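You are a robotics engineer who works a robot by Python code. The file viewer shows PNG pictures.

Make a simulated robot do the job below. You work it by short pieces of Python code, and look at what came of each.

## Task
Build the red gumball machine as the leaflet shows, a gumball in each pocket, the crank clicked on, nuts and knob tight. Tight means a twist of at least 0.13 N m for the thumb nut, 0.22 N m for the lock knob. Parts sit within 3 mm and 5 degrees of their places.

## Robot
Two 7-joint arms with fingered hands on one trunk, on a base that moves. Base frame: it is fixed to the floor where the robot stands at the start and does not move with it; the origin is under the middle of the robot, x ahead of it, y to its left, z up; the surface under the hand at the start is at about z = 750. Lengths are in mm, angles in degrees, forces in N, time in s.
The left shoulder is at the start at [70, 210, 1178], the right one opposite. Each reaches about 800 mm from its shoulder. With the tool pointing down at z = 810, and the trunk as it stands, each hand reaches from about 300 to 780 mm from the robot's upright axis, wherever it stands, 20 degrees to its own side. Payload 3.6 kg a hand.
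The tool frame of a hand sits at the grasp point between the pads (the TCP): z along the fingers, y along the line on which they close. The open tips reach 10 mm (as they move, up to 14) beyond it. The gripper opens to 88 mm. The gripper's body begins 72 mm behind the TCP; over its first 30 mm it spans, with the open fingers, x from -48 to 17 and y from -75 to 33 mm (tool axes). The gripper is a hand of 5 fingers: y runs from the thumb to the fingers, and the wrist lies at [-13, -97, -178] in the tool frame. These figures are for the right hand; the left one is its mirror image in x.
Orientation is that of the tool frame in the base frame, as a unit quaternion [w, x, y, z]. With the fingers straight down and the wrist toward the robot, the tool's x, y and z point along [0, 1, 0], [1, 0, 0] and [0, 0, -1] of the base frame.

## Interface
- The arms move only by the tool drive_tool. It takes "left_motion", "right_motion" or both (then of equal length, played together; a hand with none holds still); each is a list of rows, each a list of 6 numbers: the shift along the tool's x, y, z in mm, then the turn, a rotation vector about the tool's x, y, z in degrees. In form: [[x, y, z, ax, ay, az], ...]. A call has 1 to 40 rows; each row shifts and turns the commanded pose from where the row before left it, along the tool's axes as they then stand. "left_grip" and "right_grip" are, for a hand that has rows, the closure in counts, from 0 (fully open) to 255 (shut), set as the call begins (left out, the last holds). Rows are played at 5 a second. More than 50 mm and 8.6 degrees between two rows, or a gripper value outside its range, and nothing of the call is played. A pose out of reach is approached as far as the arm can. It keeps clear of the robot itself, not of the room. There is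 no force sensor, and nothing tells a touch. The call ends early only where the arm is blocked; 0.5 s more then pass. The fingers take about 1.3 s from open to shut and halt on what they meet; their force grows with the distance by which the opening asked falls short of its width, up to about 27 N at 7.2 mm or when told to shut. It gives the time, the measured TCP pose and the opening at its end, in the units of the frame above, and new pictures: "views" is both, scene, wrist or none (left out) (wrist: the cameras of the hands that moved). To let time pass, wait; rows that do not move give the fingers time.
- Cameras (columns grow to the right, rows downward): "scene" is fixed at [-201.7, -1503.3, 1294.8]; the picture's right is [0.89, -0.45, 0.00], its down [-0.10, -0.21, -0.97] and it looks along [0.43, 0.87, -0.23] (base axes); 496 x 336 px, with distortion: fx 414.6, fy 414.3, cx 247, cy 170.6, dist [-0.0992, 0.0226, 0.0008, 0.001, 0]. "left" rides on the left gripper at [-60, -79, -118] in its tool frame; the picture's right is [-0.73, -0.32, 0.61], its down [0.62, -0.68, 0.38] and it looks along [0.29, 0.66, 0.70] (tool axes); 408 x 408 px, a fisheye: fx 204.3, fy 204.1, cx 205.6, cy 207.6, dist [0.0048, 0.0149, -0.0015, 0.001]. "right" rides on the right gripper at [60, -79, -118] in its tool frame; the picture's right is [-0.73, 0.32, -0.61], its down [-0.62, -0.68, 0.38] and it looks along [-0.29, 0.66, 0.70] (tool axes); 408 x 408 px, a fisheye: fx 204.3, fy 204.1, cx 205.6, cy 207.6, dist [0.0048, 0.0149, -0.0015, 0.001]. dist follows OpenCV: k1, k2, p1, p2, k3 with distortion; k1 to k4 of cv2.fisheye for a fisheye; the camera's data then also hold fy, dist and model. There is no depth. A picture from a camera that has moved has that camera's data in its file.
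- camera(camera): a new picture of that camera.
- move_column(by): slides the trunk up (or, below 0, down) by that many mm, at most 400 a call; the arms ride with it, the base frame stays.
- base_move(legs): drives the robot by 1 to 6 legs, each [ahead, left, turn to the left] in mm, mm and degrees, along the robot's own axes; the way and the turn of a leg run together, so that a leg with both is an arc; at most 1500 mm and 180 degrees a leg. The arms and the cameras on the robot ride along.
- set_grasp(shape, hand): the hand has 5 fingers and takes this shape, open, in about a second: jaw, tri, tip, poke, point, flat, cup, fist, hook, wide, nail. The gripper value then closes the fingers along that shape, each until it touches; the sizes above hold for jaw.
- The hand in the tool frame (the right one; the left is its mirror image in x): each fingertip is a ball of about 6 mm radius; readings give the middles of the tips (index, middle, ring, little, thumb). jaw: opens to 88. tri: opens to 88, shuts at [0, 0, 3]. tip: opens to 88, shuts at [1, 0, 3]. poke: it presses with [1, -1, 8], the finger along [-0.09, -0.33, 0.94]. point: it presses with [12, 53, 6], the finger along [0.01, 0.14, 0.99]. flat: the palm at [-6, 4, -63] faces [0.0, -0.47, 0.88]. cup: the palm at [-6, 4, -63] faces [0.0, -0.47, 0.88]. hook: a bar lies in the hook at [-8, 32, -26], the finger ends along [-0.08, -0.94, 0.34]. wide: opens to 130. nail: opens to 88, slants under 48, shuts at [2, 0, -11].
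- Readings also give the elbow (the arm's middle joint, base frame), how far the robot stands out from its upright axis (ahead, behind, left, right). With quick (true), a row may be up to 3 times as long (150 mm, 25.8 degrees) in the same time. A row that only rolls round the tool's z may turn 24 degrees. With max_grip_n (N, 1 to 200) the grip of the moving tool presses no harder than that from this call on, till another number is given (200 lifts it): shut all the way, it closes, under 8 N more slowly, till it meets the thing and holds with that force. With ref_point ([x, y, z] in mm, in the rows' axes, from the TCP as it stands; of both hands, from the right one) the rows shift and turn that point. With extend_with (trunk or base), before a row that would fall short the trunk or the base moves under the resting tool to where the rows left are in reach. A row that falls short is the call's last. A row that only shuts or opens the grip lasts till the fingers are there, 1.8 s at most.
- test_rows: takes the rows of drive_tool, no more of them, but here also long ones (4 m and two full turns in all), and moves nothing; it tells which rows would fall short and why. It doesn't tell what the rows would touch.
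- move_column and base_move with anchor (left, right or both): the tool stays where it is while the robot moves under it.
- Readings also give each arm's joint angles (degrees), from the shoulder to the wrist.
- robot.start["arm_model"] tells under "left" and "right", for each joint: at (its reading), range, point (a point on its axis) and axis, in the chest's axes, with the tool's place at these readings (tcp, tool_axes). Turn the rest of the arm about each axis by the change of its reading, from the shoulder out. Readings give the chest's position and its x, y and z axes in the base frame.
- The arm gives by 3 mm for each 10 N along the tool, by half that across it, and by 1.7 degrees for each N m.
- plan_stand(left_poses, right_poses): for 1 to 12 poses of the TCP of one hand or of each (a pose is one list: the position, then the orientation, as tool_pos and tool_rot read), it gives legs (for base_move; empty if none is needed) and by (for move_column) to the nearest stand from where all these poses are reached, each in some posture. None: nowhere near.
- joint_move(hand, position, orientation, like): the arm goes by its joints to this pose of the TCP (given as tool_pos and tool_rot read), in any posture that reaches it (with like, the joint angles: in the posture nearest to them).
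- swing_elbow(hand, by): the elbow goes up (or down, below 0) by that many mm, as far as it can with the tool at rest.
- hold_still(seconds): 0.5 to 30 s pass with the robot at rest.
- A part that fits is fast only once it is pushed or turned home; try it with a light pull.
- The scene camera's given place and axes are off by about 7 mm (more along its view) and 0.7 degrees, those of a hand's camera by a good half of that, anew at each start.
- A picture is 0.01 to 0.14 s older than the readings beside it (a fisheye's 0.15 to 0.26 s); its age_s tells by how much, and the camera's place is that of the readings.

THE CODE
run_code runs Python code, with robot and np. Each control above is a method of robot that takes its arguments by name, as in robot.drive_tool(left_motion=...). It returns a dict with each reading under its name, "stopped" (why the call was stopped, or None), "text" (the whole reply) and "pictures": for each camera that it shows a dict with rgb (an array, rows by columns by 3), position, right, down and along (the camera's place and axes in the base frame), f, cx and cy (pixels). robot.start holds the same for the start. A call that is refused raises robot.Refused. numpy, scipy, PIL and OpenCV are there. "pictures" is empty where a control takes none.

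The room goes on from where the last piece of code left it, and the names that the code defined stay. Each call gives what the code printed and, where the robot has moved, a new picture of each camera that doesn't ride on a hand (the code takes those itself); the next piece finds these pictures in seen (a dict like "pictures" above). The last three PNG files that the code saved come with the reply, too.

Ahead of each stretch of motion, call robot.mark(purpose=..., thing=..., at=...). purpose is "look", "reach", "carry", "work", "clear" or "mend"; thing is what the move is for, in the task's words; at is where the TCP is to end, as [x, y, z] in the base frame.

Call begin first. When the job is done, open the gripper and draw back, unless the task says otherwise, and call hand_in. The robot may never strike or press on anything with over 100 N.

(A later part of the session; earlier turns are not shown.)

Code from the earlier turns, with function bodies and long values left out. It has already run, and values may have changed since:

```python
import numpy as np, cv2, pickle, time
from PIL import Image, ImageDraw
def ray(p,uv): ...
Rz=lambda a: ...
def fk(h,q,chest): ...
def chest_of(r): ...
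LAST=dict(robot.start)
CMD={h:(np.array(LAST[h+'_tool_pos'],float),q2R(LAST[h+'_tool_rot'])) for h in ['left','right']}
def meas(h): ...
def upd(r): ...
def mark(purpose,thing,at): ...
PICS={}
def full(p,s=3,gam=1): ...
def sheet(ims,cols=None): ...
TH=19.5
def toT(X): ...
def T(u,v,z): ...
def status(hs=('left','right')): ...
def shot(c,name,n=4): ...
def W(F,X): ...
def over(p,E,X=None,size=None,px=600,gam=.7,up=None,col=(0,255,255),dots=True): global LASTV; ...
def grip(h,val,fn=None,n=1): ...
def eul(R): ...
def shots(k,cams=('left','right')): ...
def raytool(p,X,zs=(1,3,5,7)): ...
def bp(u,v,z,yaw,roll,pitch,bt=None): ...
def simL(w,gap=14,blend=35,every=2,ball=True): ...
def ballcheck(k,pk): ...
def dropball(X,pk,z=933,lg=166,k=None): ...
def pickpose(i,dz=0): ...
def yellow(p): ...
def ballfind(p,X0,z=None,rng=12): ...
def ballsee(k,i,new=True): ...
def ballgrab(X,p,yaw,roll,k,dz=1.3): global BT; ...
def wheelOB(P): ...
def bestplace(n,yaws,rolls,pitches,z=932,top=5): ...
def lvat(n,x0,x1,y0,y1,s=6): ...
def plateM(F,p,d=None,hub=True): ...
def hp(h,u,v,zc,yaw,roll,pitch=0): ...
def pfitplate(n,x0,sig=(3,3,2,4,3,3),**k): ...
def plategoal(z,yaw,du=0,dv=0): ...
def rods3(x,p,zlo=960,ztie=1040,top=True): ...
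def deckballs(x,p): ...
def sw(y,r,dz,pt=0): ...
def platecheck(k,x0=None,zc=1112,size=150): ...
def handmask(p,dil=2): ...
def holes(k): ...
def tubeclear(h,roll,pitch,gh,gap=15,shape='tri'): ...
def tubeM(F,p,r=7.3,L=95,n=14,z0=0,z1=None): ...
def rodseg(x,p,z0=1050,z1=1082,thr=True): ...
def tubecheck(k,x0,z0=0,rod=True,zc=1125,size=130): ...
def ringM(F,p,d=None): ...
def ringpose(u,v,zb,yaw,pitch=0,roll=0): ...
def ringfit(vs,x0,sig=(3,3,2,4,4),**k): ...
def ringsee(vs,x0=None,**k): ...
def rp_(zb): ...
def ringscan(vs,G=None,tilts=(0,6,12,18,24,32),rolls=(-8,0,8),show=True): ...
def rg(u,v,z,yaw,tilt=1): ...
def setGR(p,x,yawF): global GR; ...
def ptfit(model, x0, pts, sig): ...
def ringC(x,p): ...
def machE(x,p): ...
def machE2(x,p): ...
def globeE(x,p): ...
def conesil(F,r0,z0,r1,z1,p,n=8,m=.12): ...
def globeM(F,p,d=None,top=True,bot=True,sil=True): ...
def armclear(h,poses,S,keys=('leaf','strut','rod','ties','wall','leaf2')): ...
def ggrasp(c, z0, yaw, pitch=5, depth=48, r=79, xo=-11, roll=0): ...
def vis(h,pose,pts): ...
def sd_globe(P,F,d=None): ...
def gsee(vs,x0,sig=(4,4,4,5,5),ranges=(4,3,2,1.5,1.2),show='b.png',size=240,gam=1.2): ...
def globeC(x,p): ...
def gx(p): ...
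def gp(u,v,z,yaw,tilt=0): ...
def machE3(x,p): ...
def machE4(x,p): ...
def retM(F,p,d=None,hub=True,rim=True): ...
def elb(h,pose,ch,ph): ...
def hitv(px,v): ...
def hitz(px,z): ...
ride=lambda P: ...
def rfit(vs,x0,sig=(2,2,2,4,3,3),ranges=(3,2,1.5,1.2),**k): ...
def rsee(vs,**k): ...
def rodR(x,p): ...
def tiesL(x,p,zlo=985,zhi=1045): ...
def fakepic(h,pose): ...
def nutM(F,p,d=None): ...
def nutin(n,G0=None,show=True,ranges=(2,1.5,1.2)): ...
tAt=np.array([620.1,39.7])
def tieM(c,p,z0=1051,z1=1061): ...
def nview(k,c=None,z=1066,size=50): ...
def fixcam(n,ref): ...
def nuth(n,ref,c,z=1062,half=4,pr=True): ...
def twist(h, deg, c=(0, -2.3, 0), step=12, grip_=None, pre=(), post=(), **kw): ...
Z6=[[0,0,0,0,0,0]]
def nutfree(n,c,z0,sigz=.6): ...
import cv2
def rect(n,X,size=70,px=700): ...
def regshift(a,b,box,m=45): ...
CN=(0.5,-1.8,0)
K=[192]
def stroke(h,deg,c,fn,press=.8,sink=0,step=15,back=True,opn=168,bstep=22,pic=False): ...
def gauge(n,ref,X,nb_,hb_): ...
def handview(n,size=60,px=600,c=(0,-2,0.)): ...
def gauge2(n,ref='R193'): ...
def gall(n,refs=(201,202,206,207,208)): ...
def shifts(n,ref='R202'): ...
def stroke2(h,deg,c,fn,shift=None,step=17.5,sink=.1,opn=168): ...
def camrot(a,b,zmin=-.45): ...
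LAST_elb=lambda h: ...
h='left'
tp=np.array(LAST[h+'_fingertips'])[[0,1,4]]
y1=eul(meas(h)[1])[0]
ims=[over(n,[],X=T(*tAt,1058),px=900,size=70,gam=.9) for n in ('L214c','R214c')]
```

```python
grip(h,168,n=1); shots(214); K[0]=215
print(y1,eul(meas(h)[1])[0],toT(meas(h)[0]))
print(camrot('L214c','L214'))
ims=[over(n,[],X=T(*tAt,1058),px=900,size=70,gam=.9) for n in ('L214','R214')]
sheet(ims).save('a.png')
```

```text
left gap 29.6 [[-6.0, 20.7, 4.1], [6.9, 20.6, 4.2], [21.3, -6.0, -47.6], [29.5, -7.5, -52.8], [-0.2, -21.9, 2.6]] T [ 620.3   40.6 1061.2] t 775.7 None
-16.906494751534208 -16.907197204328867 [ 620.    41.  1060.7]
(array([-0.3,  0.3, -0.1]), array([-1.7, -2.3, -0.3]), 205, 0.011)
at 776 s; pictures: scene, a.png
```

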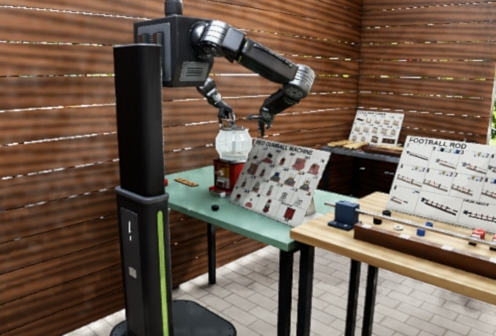

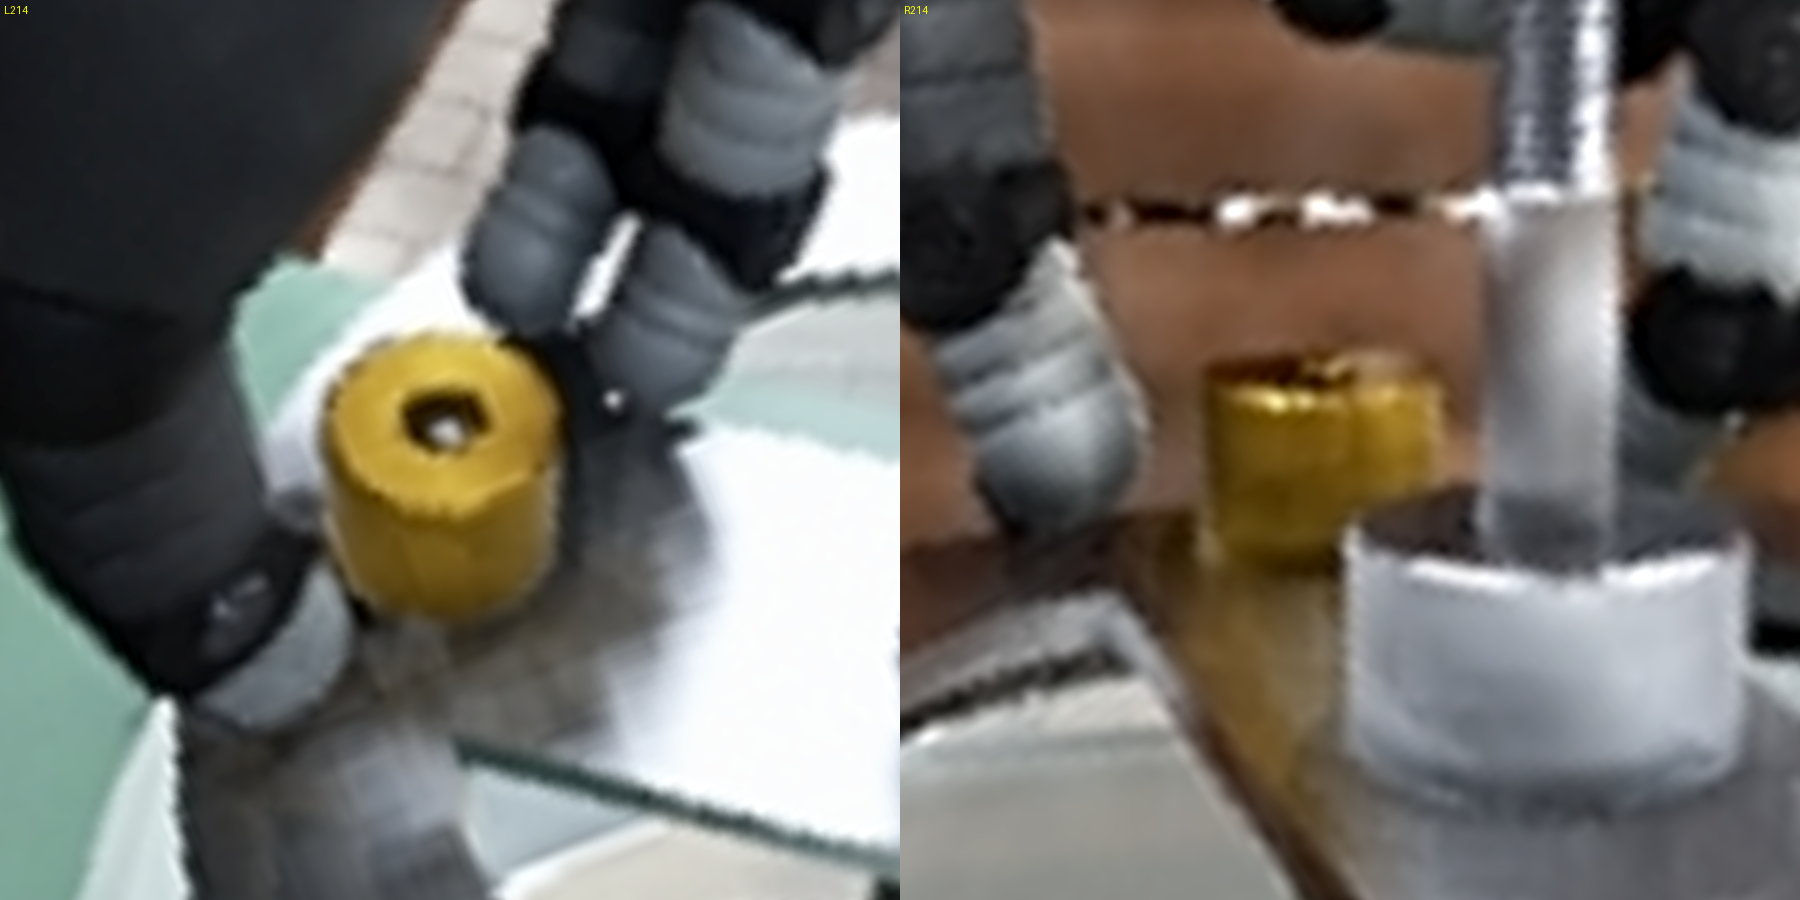

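```python
np.set_printoptions(precision=2,suppress=True)
for a,b in (('R212c','R212'),('R212','R213c'),('R213c','R213'),('R213','R214c'),('R214c','R214'),('L212','L213'),('L211','L212'),('L210','L211'),('L209','L210'),('L208','L209')):
    try: print(a,b,camrot(a,b), toT(PICS[b]['position']-PICS[a]['position']))
    except Exception as e: print(a,b,e)
print(camrot('L214c','L214'),toT(PICS['L214']['position']-PICS['L214c']['position']))
print(PICS['L214'].keys())
print(toT(CMD['left'][0]), toT(meas('left')[0]))
```

```text
R212c R212 (array([ 0.18, -0.11,  0.23]), array([12.8, -3.7, -3.7]), 131, 0.024) [-0.59 -1.   -0.29]
R212 R213c (array([-0.45,  0.1 , -0.3 ]), array([-16.4,   0.8,   5.6]), 113, 0.029) [-0.3   2.38  0.73]
R213c R213 (array([ 0.43, -0.11,  0.27]), array([14.3, -0. , -4.9]), 130, 0.023) [-0.57 -1.94 -1.43]
R213 R214c (array([-0.26,  0.16, -0.19]), array([-17.9,   1.5,   2.3]), 126, 0.024) [0.97 1.46 1.36]
R214c R214 (array([ 0.3 , -0.12,  0.16]), array([ 6.9, -2.1, -3.5]), 150, 0.023) [ 0.11 -0.57 -0.9 ]
L212 L213 (array([ 0.08,  0.12, -0.22]), array([-0.6,  0.7, -0.6]), 199, 0.009) [-0.2   0.03  2.06]
L211 L212 (array([ 0.15, -0.04, -0.04]), array([ 0.3, -0.6,  0.2]), 220, 0.009) [ 0.65 -1.07 -1.83]
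L210 L211 (array([-0.15, -0.09, -0.1 ]), array([-3. ,  0.5,  0.6]), 223, 0.008) [-2.2   0.33  1.88]
L209 L210 (array([0.13, 0.07, 0.09]), array([ 1.7, -1.3, -0.2]), 205, 0.008) [ 0.08 -0.1  -0.79]
L208 L209 (array([-0.07, -0.09, -0.01]), array([0. , 0.4, 0.2]), 199, 0.008) [ 0.1   0.22 -0.44]
(array([-0.28,  0.35, -0.07]), array([-1.7, -2.3, -0.3]), 205, 0.011) [ 0.77 -1.15 -0.68]
dict_keys(['position', 'right', 'down', 'along', 'f', 'cx', 'cy', 'fy', 'dist', 'model', 'age_s', 'rgb', 'cam', 'tool', 'cmd', 'q', 'tips', 'name', 'raw', 'd', 'tool0', 'toolb'])
[ 621.85   40.81 1059.95] [ 620.04   40.98 1060.7 ]
at 776 s; pictures: none, as the robot has not moved
```

```python
shot('left','L214b'); print(camrot('L214','L214b'), LAST['t'])
upd(robot.hold_still(seconds=0.5)); shot('left','L214d'); print(camrot('L214b','L214d'),LAST['t'],toT(meas('left')[0]),eul(meas('left')[1]))
```

```text
(array([0.  , 0.01, 0.01]), array([ 0.1, -0.3,  0.4]), 217, 0.004) 776.2
(array([-0.  , -0.01, -0.01]), array([-0.1,  0.2, -0.2]), 215, 0.005) 776.7 [ 620.01   40.88 1060.7 ] [-16.91  -0.08  -0.08]
at 777 s; pictures: scene
```

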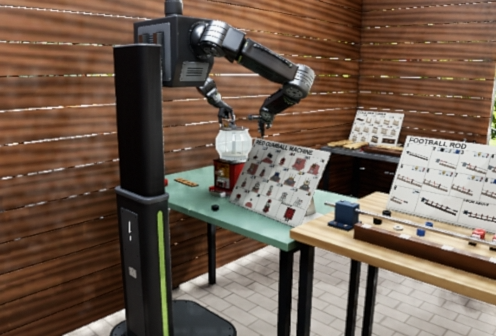

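```python
upd(robot.drive_tool(left_motion=[[0]*6]*2)); shots('214e',('left',)); print(camrot('L214d','L214e'),LAST['t'],toT(meas('left')[0]),eul(meas('left')[1]))
for n in ('L214c','L214','L214e'): print(n,np.array(PICS[n]['q']))
```

```text
(array([ 0.01, -0.  , -0.  ]), array([ 0. , -0.1, -0. ]), 214, 0.004) 777.7 [ 620.01   40.88 1060.7 ] [-16.91  -0.08  -0.08]
L214c [  93.4   46.5 -130.   126.8   22.3  -53.7   94.5]
L214 [  93.2   46.3 -129.9  126.3   22.8  -53.2   94.4]
L214e [  93.3   46.3 -129.9  126.3   22.8  -53.2   94.4]
at 778 s; pictures: scene
```

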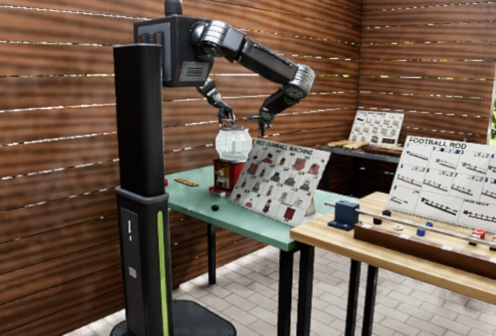

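```python
def rawpair(a,b,box,s=9):
    out=[]
    for n in (a,b):
        im=Image.fromarray(PICS[n]['rgb']).crop(box); out.append(im.resize((im.width*s,im.height*s),Image.BICUBIC))
    return out
def flow(a,b,pts,w=15):
    g=lambda p:cv2.GaussianBlur(cv2.cvtColor(np.ascontiguousarray(p['rgb']),cv2.COLOR_RGB2GRAY),(0,0),.8)
    P=np.array(pts,np.float32).reshape(-1,1,2)
    q,st,er=cv2.calcOpticalFlowPyrLK(g(PICS[a]),g(PICS[b]),P,None,winSize=(w,w),maxLevel=1,criteria=(3,50,.001)); return (q-P)[:,0]
pts=[(110,100),(122,134),(160,165),(60,265),(80,300),(300,40),(250,100),(110,330),(150,45)]
print(np.c_[pts,flow('R214c','R214',pts)])
pts=[(275,232),(350,207),(172,363),(200,312),(210,30),(240,200)]
print(np.c_[pts,flow('L214c','L214',pts)])
sheet(rawpair('L214c','L214',(150,170,250,290))).save('a.png')
sheet(rawpair('R214c','R214',(60,20,160,140))).save('b.png')
```

```text
[[110.   100.     1.07   0.31]
 [122.   134.     0.84  -0.62]
 [160.   165.     0.06  -1.15]
 [ 60.   265.     2.28  -0.96]
 [ 80.   300.     5.33  -4.67]
 [300.    40.    -0.94  -0.66]
 [250.   100.    -1.82  -1.68]
 [110.   330.     0.43  -3.45]
 [150.    45.    -0.2    0.96]]
[[ 275.    232.     -4.1     0.99]
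 [ 350.    207.     -5.21   -0.19]
 [ 172.    363.   -180.02 -374.32]
 [ 200.    312.   -297.31  188.42]
 [ 210.     30.     -1.37   -0.23]
 [ 240.    200.     -6.02    2.59]]
at 778 s; pictures: a.png, b.png
```

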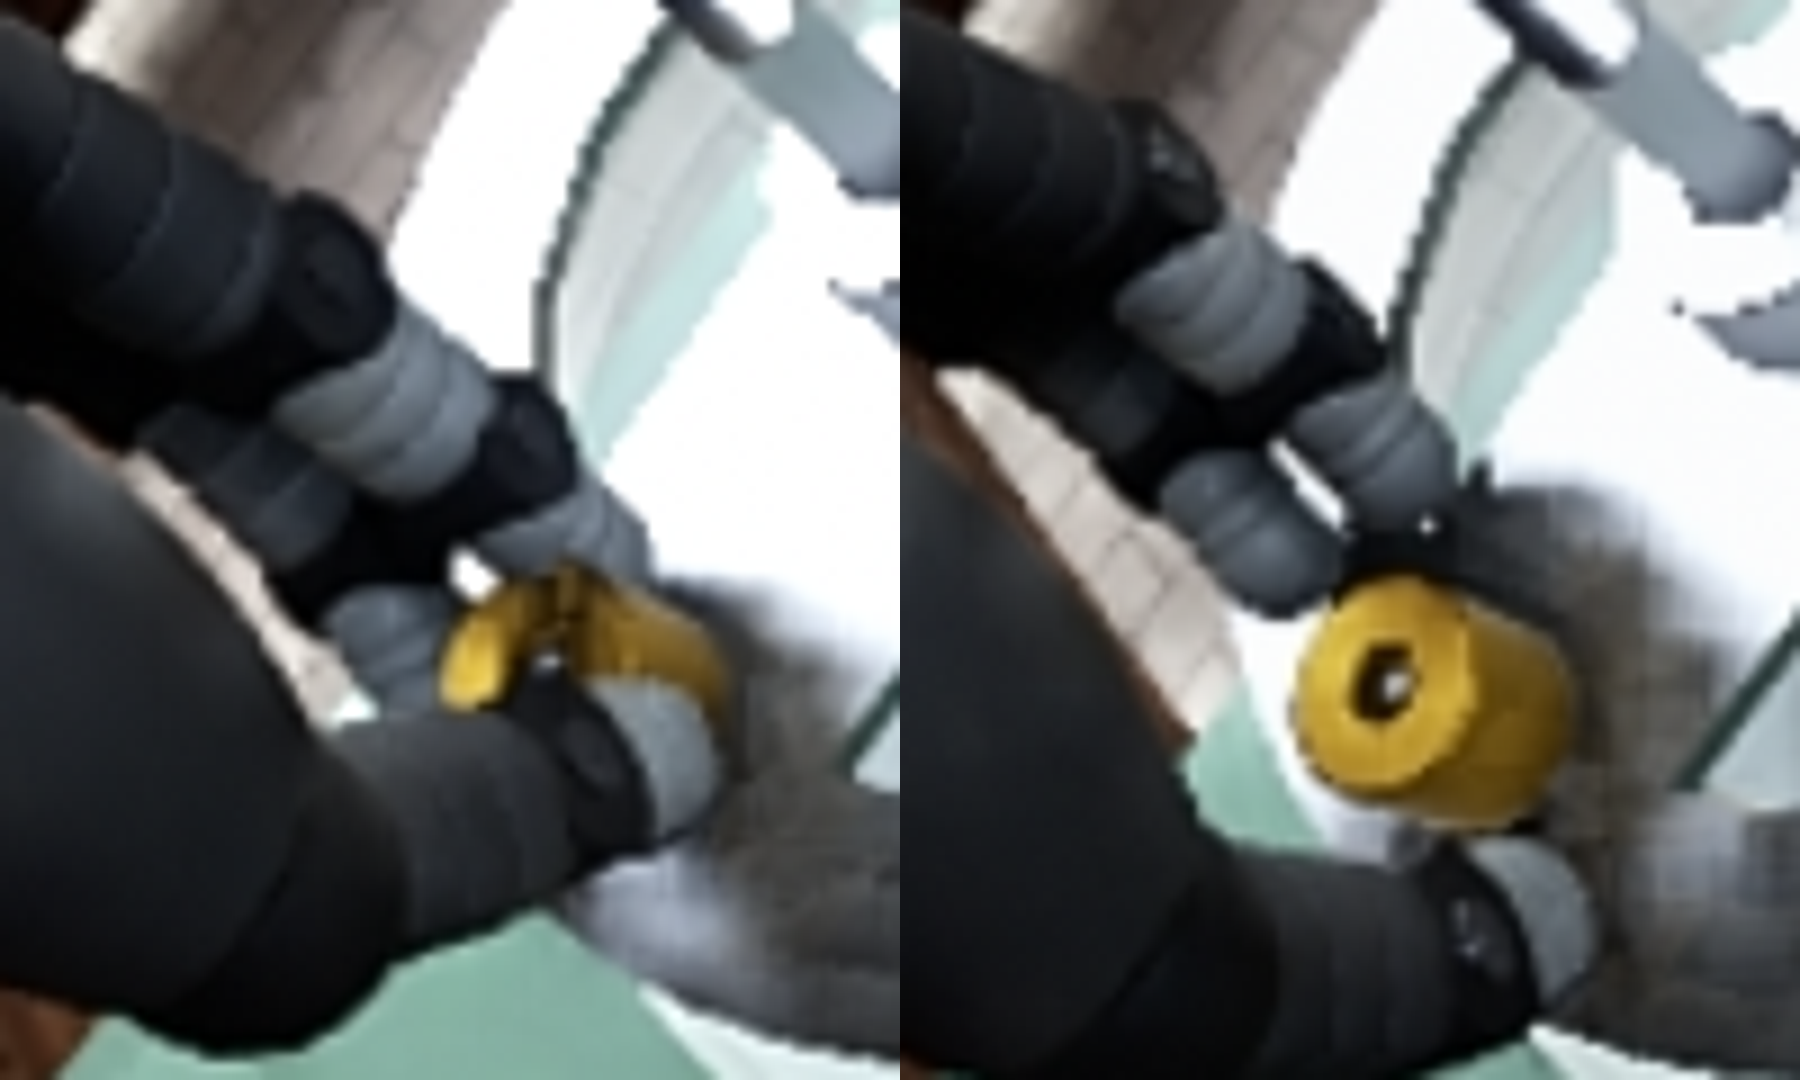

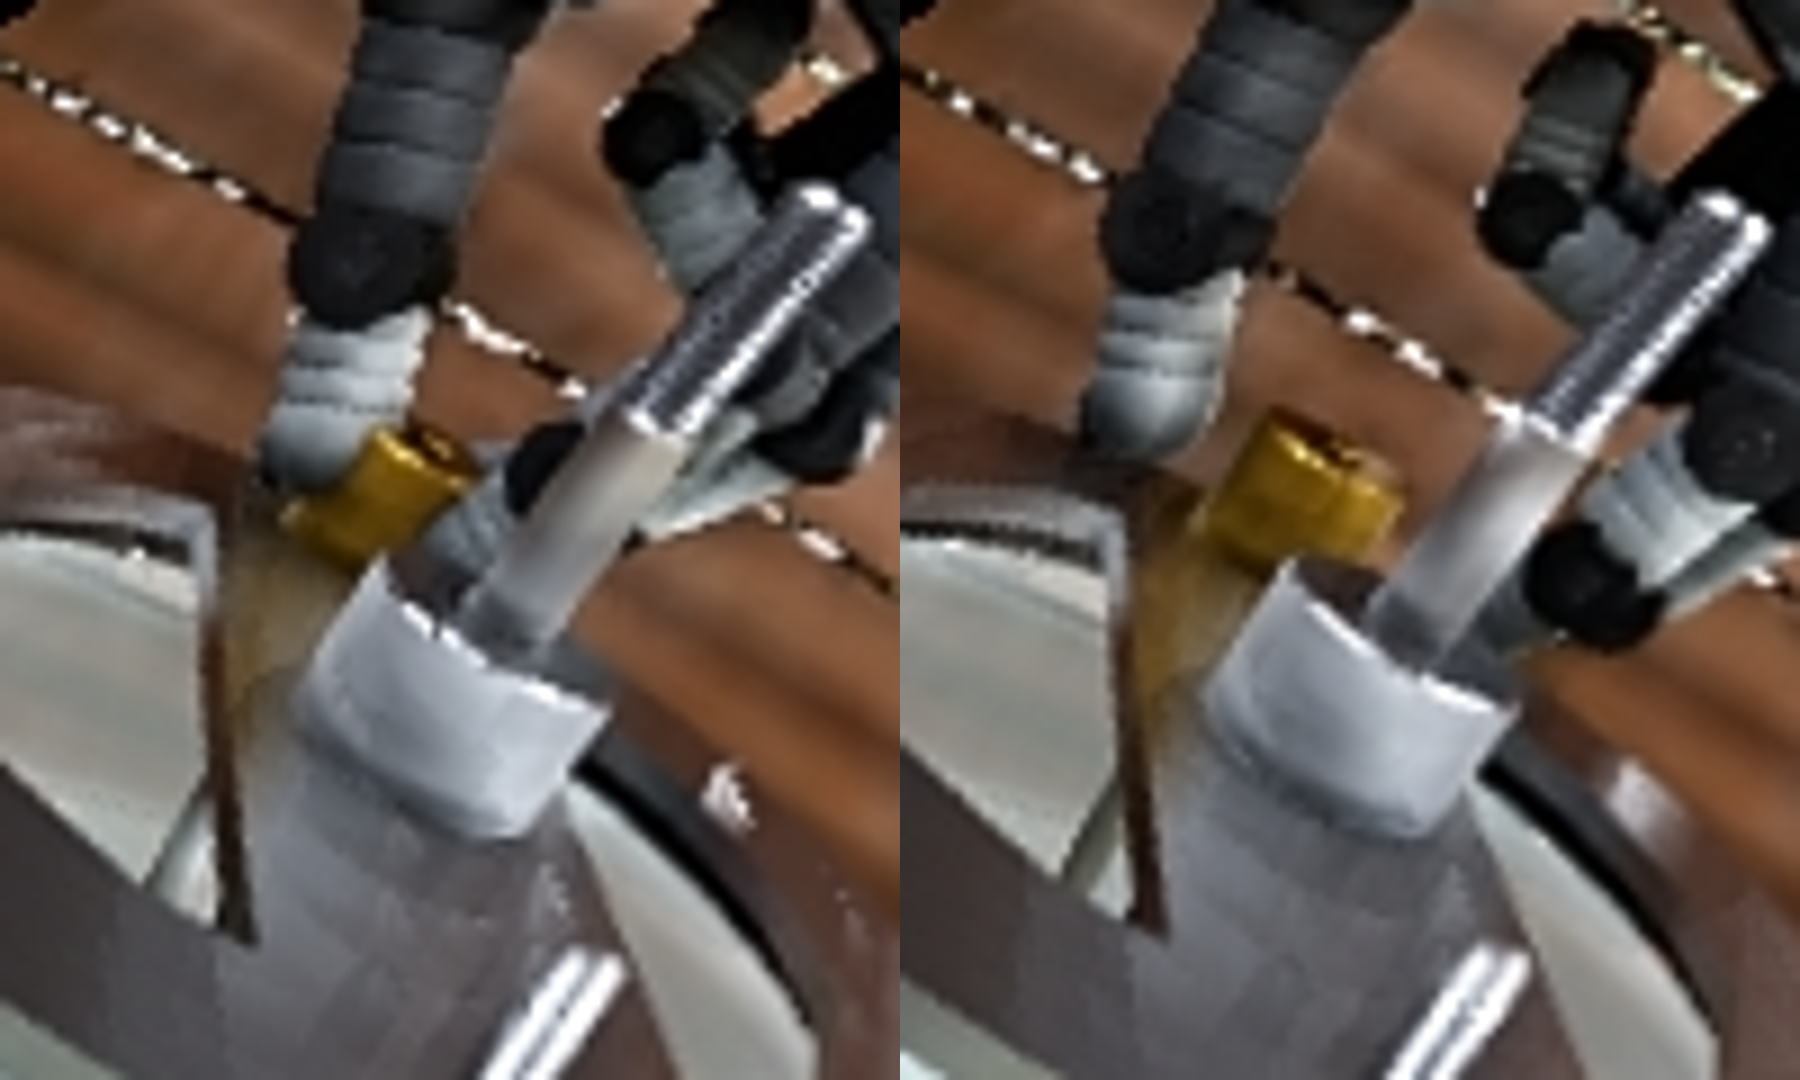

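```python
ch=chest_of(LAST); q=np.array(LAST['left_joint angles'],float)
p,R,pts_,axs=fk('left',q,ch); Q=Rz(TH)
J=np.vstack([np.cross(axs,p-pts_).T/1000,axs.T]); J=np.vstack([Q.T@J[:3],Q.T@J[3:]])
print(J.round(3)); dq=np.array(PICS['L214c']['q'])-np.array(PICS['L214e']['q']); print(dq)
d=J@np.radians(dq); print(d[:3]*1000,np.degrees(d[3:]))
# scatter of joint readings between equal commands
for n in range(200,214):
    if 'L%dc'%n in PICS: print(n,np.array(PICS['L%dc'%n]['q']),np.array(PICS['L%d'%n]['q']), np.array(PICS['L%dc'%n]['tips'])[[0,1,4]].round(0).tolist())
```

```text
[[ 0.34  0.07  0.24 -0.37 -0.13 -0.08  0.  ]
 [-0.    0.34 -0.25 -0.25  0.03 -0.18 -0.03]
 [ 0.36  0.01  0.32  0.06 -0.07  0.    0.01]
 [ 0.   -0.06 -0.69 -0.42 -0.07 -0.74 -0.58]
 [-1.   -0.   -0.72  0.44  0.85  0.3   0.17]
 [-0.    1.   -0.04 -0.79  0.52 -0.6   0.8 ]]
[ 0.1  0.2 -0.1  0.5 -0.5 -0.5  0.1]
[-0.99  0.73  1.24] [ 0.19 -0.37 -0.07]
203 [  99.7   48.7 -135.7  115.6   64.   -16.3   18.3] [  93.8   30.7 -129.4  123.7   38.9  -81.3  134.3] [[-7.0, 8.0, 4.0], [8.0, 8.0, 3.0], [0.0, -14.0, 2.0]]
204 [ 100.8   48.4 -136.7  116.    62.9  -16.    19.9] [  93.9   30.5 -129.7  123.6   38.8  -81.2  134.4] [[-8.0, 9.0, 3.0], [8.0, 10.0, 2.0], [0.0, -14.0, 1.0]]
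205 [ 100.7   48.3 -136.6  115.9   63.8  -16.    19. ] [  93.8   30.8 -129.6  123.8   38.6  -81.2  134.4] [[-9.0, 7.0, 3.0], [7.0, 10.0, 3.0], [-2.0, -12.0, 2.0]]
206 [ 103.6   46.3 -140.6  115.8   61.   -13.1   24. ] [  93.8   30.8 -129.3  123.5   39.   -81.   134. ] [[-9.0, 6.0, 3.0], [10.0, 8.0, 3.0], [0.0, -14.0, 2.0]]
207 [ 102.8   46.8 -139.5  115.7   62.6  -14.    22. ] [  93.9   30.7 -129.6  123.7   38.7  -81.2  134.3] [[-7.0, 7.0, 3.0], [7.0, 12.0, 3.0], [1.0, -12.0, 2.0]]
208 [ 103.4   46.4 -140.1  116.1   61.2  -13.8   23.3] [  94.4   30.7 -129.6  123.8   39.3  -81.   134.2] [[-6.0, 6.0, 2.0], [9.0, 11.0, 3.0], [-1.0, -12.0, 2.0]]
209 [  94.4   50.8 -129.6  124.2   27.2  -38.    72.5] [  94.6   30.8 -129.8  124.    39.2  -80.9  134.4] [[-8.0, 9.0, 3.0], [8.0, 10.0, 2.0], [2.0, -11.0, 1.0]]
210 [ 100.1   48.5 -136.3  115.6   63.   -16.    19.7] [  93.9   30.8 -129.5  123.6   38.9  -81.1  134.1] [[-8.0, 5.0, 3.0], [8.0, 10.0, 3.0], [-5.0, -8.0, 1.0]]
211 [ 100.4   48.5 -136.5  115.9   62.8  -16.1   19.8] [  94.4   30.5 -130.   124.1   39.   -80.9  134.9] [[-7.0, 8.0, 2.0], [9.0, 9.0, 4.0], [-8.0, -7.0, 1.0]]
212 [  99.5   48.8 -135.9  115.5   62.2  -16.    19.9] [  94.3   30.4 -129.9  123.9   38.9  -81.   134.7] [[-7.0, 9.0, 4.0], [8.0, 6.0, 2.0], [-5.0, -8.0, 2.0]]
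213 [  99.9   48.8 -136.3  115.9   61.   -16.    20.8] [  94.9   30.6 -130.   124.3   39.3  -80.9  134.3] [[-9.0, 9.0, 3.0], [8.0, 0.0, 0.0], [-10.0, -5.0, -0.0]]
at 778 s; pictures: none, as the robot has not moved
```

```python
def nutcrop(n,size=30,px=370):
    p=PICS[n]; X=T(*tAt,1058); im=np.array(rect(n,X,60,600)).astype(float)
    y=(im[...,0]+im[...,1])/2-im[...,2]; m=(y>45)&(im[...,1]>.62*im[...,0])
    nl,lab,st,ce=cv2.connectedComponentsWithStats(m.astype(np.uint8)); k=1+np.argmax(st[1:,4]); c=ce[k]
    r=size*5; a=Image.fromarray(im.astype(np.uint8)).crop((int(c[0]-r),int(c[1]-r),int(c[0]+r),int(c[1]+r))).resize((px,px),Image.BICUBIC)
    ImageDraw.Draw(a).text((3,3),n,fill=(0,255,255)); return a
from PIL import ImageDraw
ns=[205,206,207,208,209,210,211,212,213,214]
sheet([nutcrop('L%d'%n) for n in ns]+[nutcrop('R%d'%n) for n in ns],5).save('a.png')
print(PICS['L214c']['tips'],PICS['L214']['tips'])
```

```text
[[-8.5, 7.1, 4.7], [6.9, 3.1, 2.1], [21.0, -3.8, -54.9], [30.8, -4.8, -58.6], [-6.7, -11.2, 1.5]] [[-6.0, 20.7, 4.1], [6.9, 20.6, 4.2], [21.3, -6.0, -47.6], [29.5, -7.5, -52.8], [-0.2, -21.9, 2.6]]
at 778 s; pictures: a.png
```

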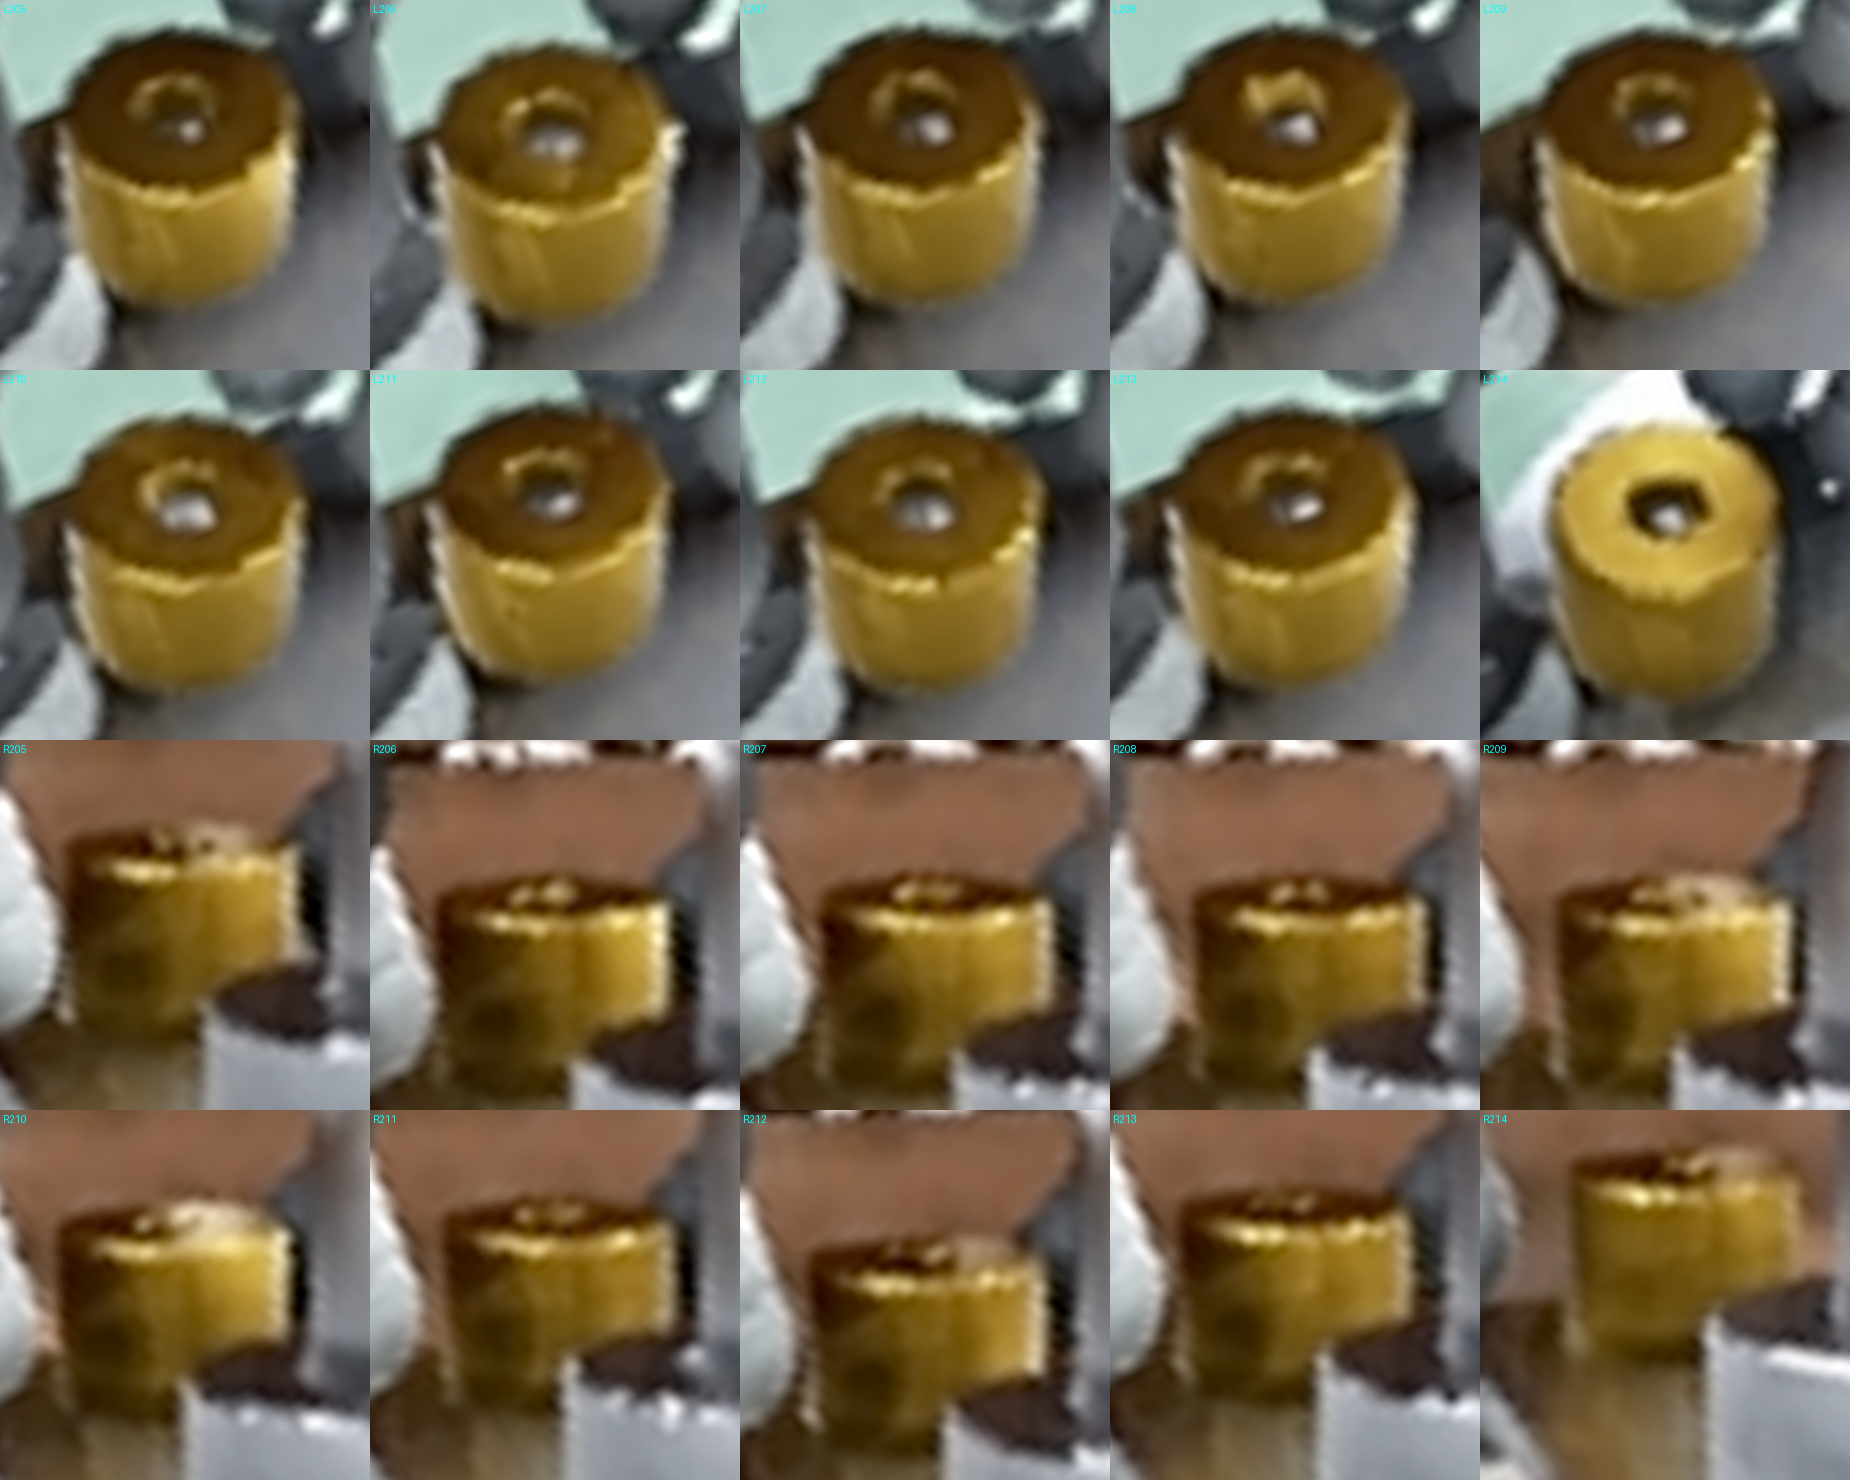

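```python
def intool(n,px,z):
    p=PICS[n]; r=ray(p,np.array(px,float)); P,R=p['toolb']; o=R.T@(p['position']-P); d=R.T@r; return o+d*(z-o[2])/d[2]
for z in (-2,-1,0):
    print(z,intool('L214c',(150+548/9-.5,170+660/9-.5),z),intool('L214',(150+493/9-.5,170+687/9-.5),z))
print(LAST['text'][:10], robot.start['text'][:3000])
```

```text
-2 [-6.77 -2.17 -2.  ] [-1.43 -1.03 -2.  ]
-1 [-6.28 -1.48 -1.  ] [-0.89 -0.34 -1.  ]
0 [-5.78 -0.8  -0.  ] [-0.35  0.35  0.  ]
t: 777.7
l t: 0.0
left_tool_pos: [368.1, 433.1, 1045.4]
left_tool_rot: [0.0, 0.707, 0.707, 0.0]
left_finger_gap: 87.7
left_shape: jaw
left_fingertips: [[-4.9, 49.3, 2.0], [8.9, 50.1, 2.9], [22.7, 49.6, 0.8], [35.5, 47.6, -15.4], [-0.4, -50.5, 1.6]]
left_joint angles: [32.9, 126.6, -45.0, 128.8, 98.4, -31.3, 19.6]
left_elbow: [-4.4, 467.8, 1327.4]
right_tool_pos: [443.3, 20.6, 1053.9]
right_tool_rot: [0.0, 0.708, 0.706, 0.0]
right_finger_gap: 87.3
right_shape: jaw
right_fingertips: [[4.5, 48.5, 2.4], [-9.0, 50.1, 2.7], [-23.1, 49.8, -0.6], [-35.7, 48.0, -16.3], [0.2, -50.2, 0.8]]
right_joint angles: [117.9, 17.4, -105.4, 118.9, 73.2, -78.7, 104.5]
right_elbow: [341.5, -275.3, 1310.2]
trunk travel left (down, up): [-713.0, 227.0]
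robot x, y, heading: [-1.2, -1.1, -0.1]
stands out: [508.0, 267.0, 540.0, 337.0]
chest position: [2.1, 2.7, 1177.5]
chest axes: [[1.0, 0.0, -0.0018], [0.0, 1.0, -0.0014], [0.0018, 0.0014, 1.0]]
at 778 s; pictures: none, as the robot has not moved
```

```python
def ball(c,p,r=6):
    d=c-p['position']; d/=np.linalg.norm(d); a=np.cross(d,[0,0,1.]); a/=np.linalg.norm(a); b=np.cross(d,a); t=np.linspace(0,2*np.pi,30)[:,None]
    return c+r*(np.cos(t)*a+np.sin(t)*b)
ims=[]
for k in ('214c','214','205c'):
    pl=PICS['L'+k]; F=pl['toolb']
    for n in ('L'+k,'R'+k):
        p=PICS[n]; cs=[ball(W(F,np.array(t,float)),p) for t in np.array(pl['tips'])[[0,1,4]]]
        ims.append(over(n,cs,X=T(*tAt,1058),px=620,size=60,gam=.8))
sheet(ims[0::2]+ims[1::2],3).save('a.png')
```

```text
at 778 s; pictures: a.png
```

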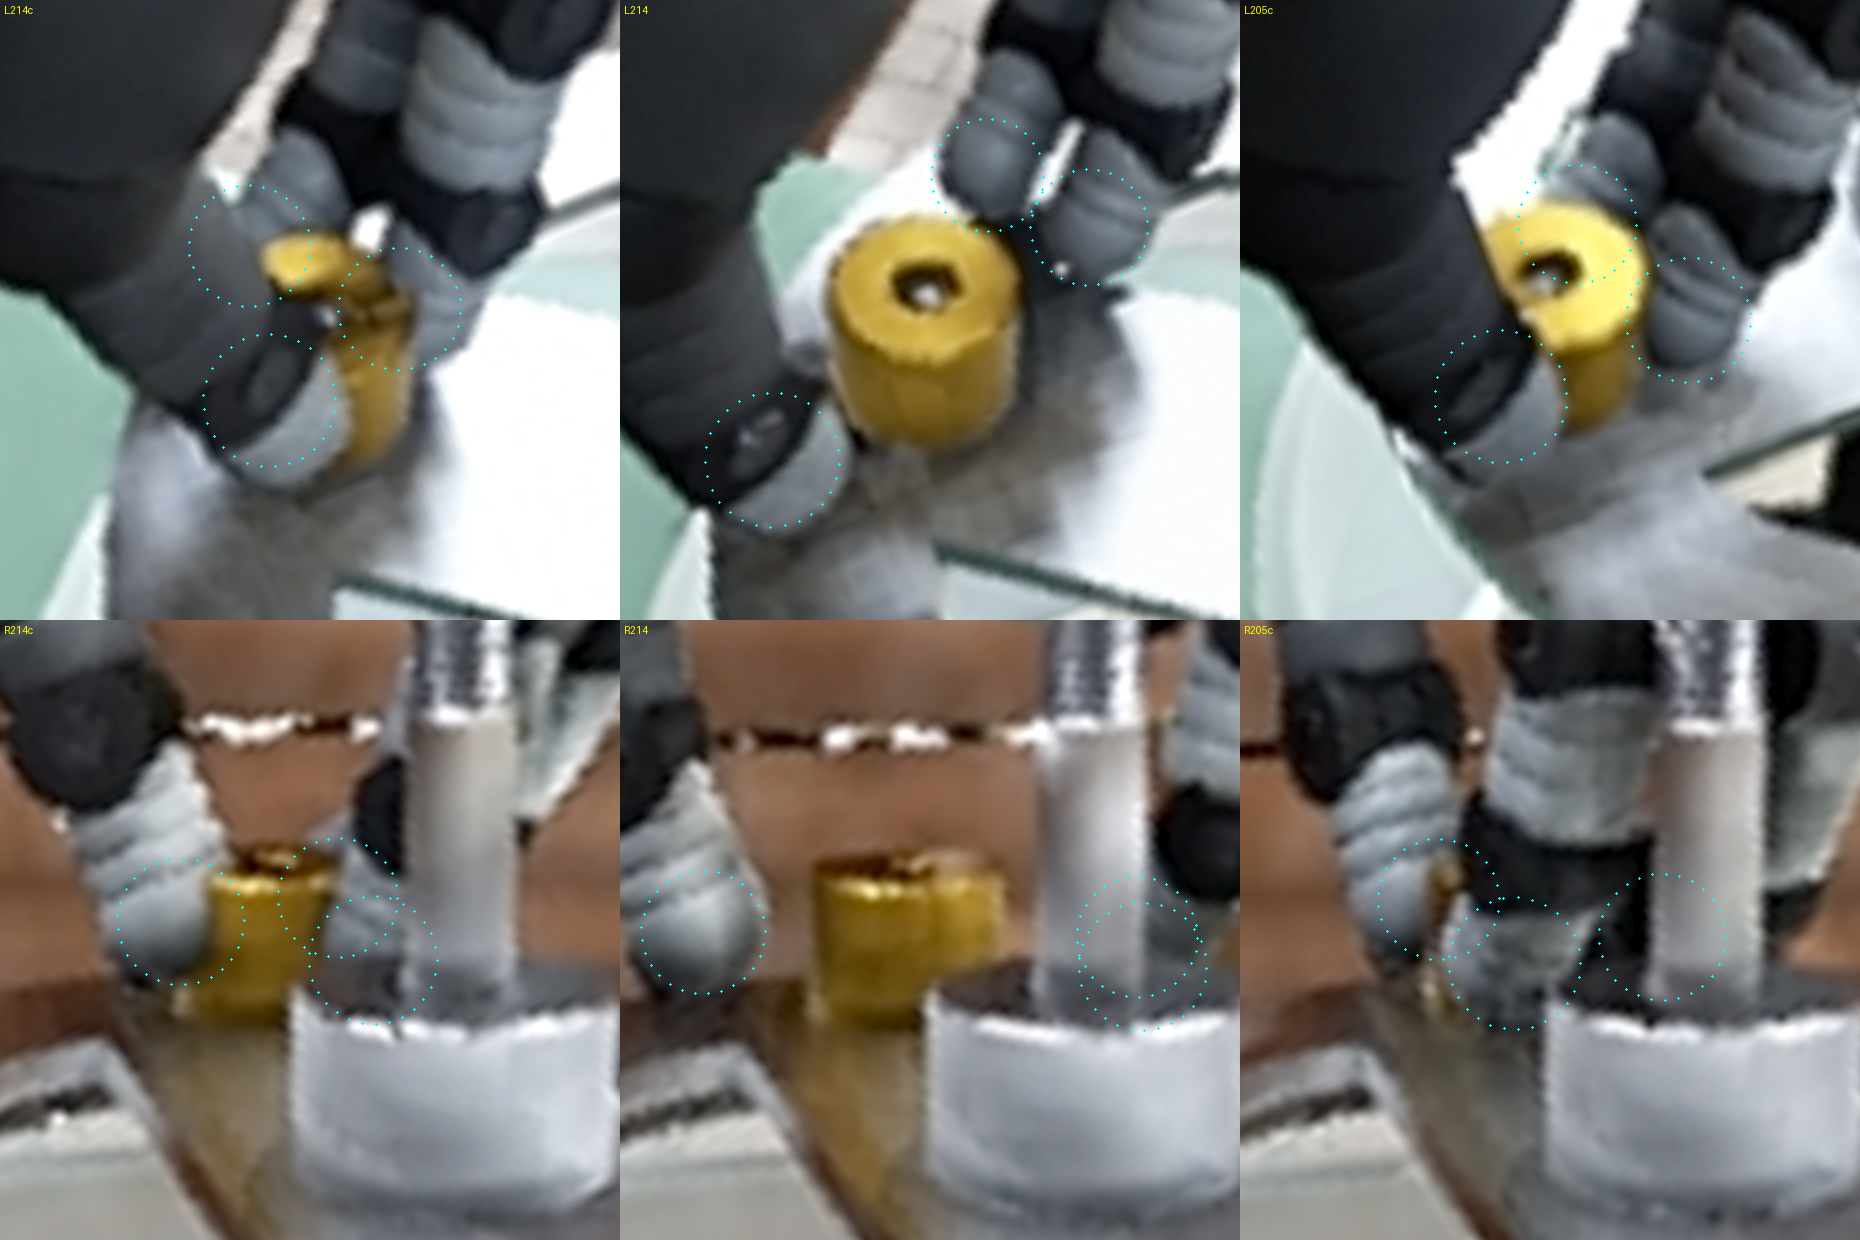

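```python
twist(h,44,(-.5,-1.5,0),22,255,pre=Z6,post=[[0]*6]*2,max_grip_n=24); tp=np.array(LAST[h+'_fingertips'])[[0,1,4]]; print(tp.tolist(),'drag %.1f'%(tp[:2,0].mean()-tp[2,0]))
shots('215c'); print(PICS['L215c']['tips'])
upd(robot.drive_tool(left_motion=[[0]*6]*4)); shots('215d'); print(PICS['L215d']['tips'],camrot('L215c','L215d'))
def tipview(ks,c,z=1058,size=60):
    ims=[]
    for k in ks:
        pl=PICS['L'+k]; F=pl['toolb']
        for n in ('L'+k,'R'+k):
            p=PICS[n]; cs=[ball(W(F,np.array(t,float)),p) for t in np.array(pl['tips'])[[0,1,4]]]
            ims.append(over(n,cs,X=T(*c,z),px=620,size=size,gam=.8))
    sheet(ims[0::2]+ims[1::2],len(ks)).save('a.png')
tipview(['215c','215d'],tAt)
```

```text
left yaw -61.2 cmd -61.0 axis [ 615.3   44.  1059.7] err [-5.   3.2 -0.2] gap 0.0 t 780.2 [ 103.   47. -139.  116.   60.  -15.   24.] 
[[-6.3, -2.6, 0.8], [8.8, -9.9, -5.4], [-1.0, -0.1, -0.7]] drag 2.3
[[-6.3, -5.0, 0.8], [9.0, -10.9, -4.2], [21.3, -3.6, -54.6], [29.3, -5.2, -59.3], [-0.2, 1.7, -0.3]]
[[-3.7, -7.9, -0.6], [9.1, -12.7, -4.8], [21.3, -3.6, -54.6], [29.3, -5.2, -59.3], [0.0, 5.1, -0.9]] (array([ 0.04, -0.05,  0.03]), array([0.7, 0.4, 0. ]), 103, 0.006)
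at 782 s; pictures: scene, a.png
```

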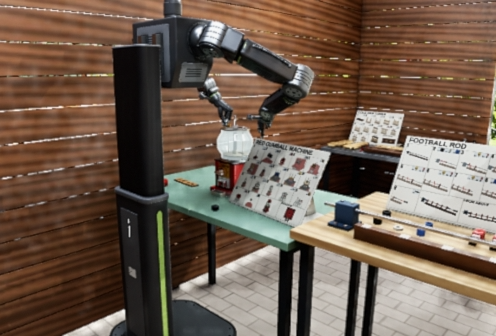

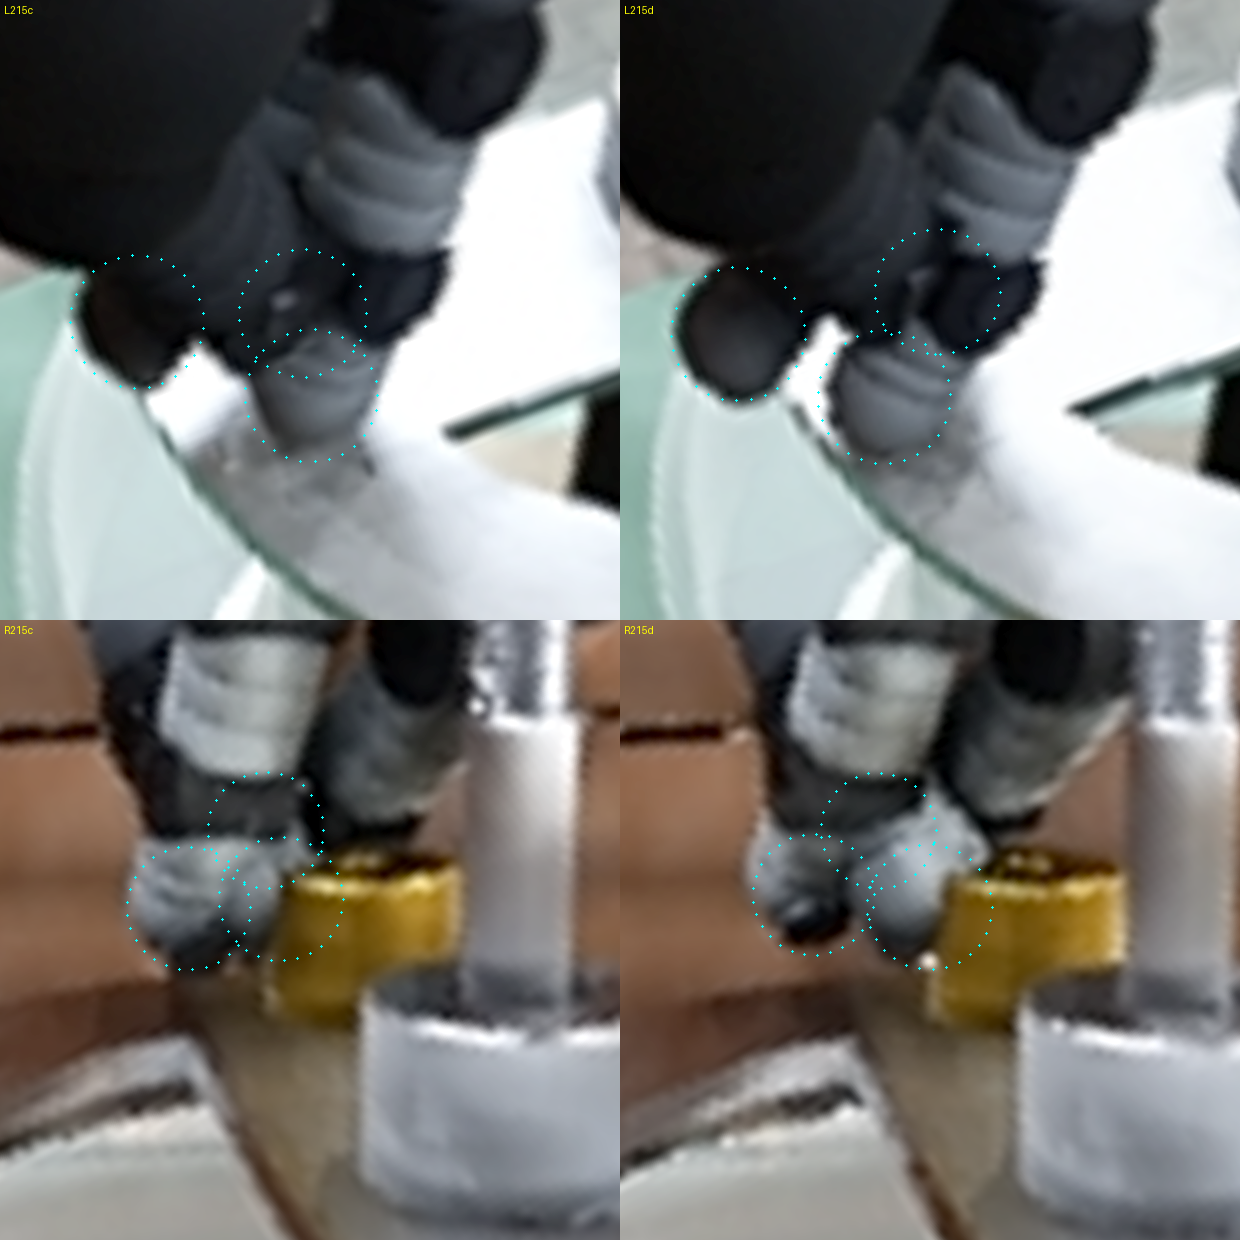

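```python
sheet([PICS['R214']['rgb'],PICS['R215d']['rgb']]).resize((1836,918),Image.LANCZOS).save('a.png')
sheet([PICS['L213c']['rgb'],PICS['L215d']['rgb']]).resize((1836,918),Image.LANCZOS).save('b.png')
status()
```

```text
left T [ 618.53   43.   1059.3 ] errT [-2.9   3.3  -0.65] rerr [ 0.    0.   -0.24] gap 0.0 
   q [102.6, 47.3, -139.1, 116.1, 60.3, -14.8, 24.3] elbowT [ 472.68  327.93 1429.  ]
right T [ 696.72 -113.37 1027.2 ] errT [ 0.42 -0.95  2.29] rerr [-0.18 -0.27  0.  ] gap 38.4 
   q [59.1, 39.3, -95.9, 100.0, 6.9, -20.7, 61.6] elbowT [ 468.71 -475.96 1267.7 ]
t 782.2 chestT [ 184.9  -92.  1401.3] stopped None
at 782 s; pictures: a.png, b.png
```

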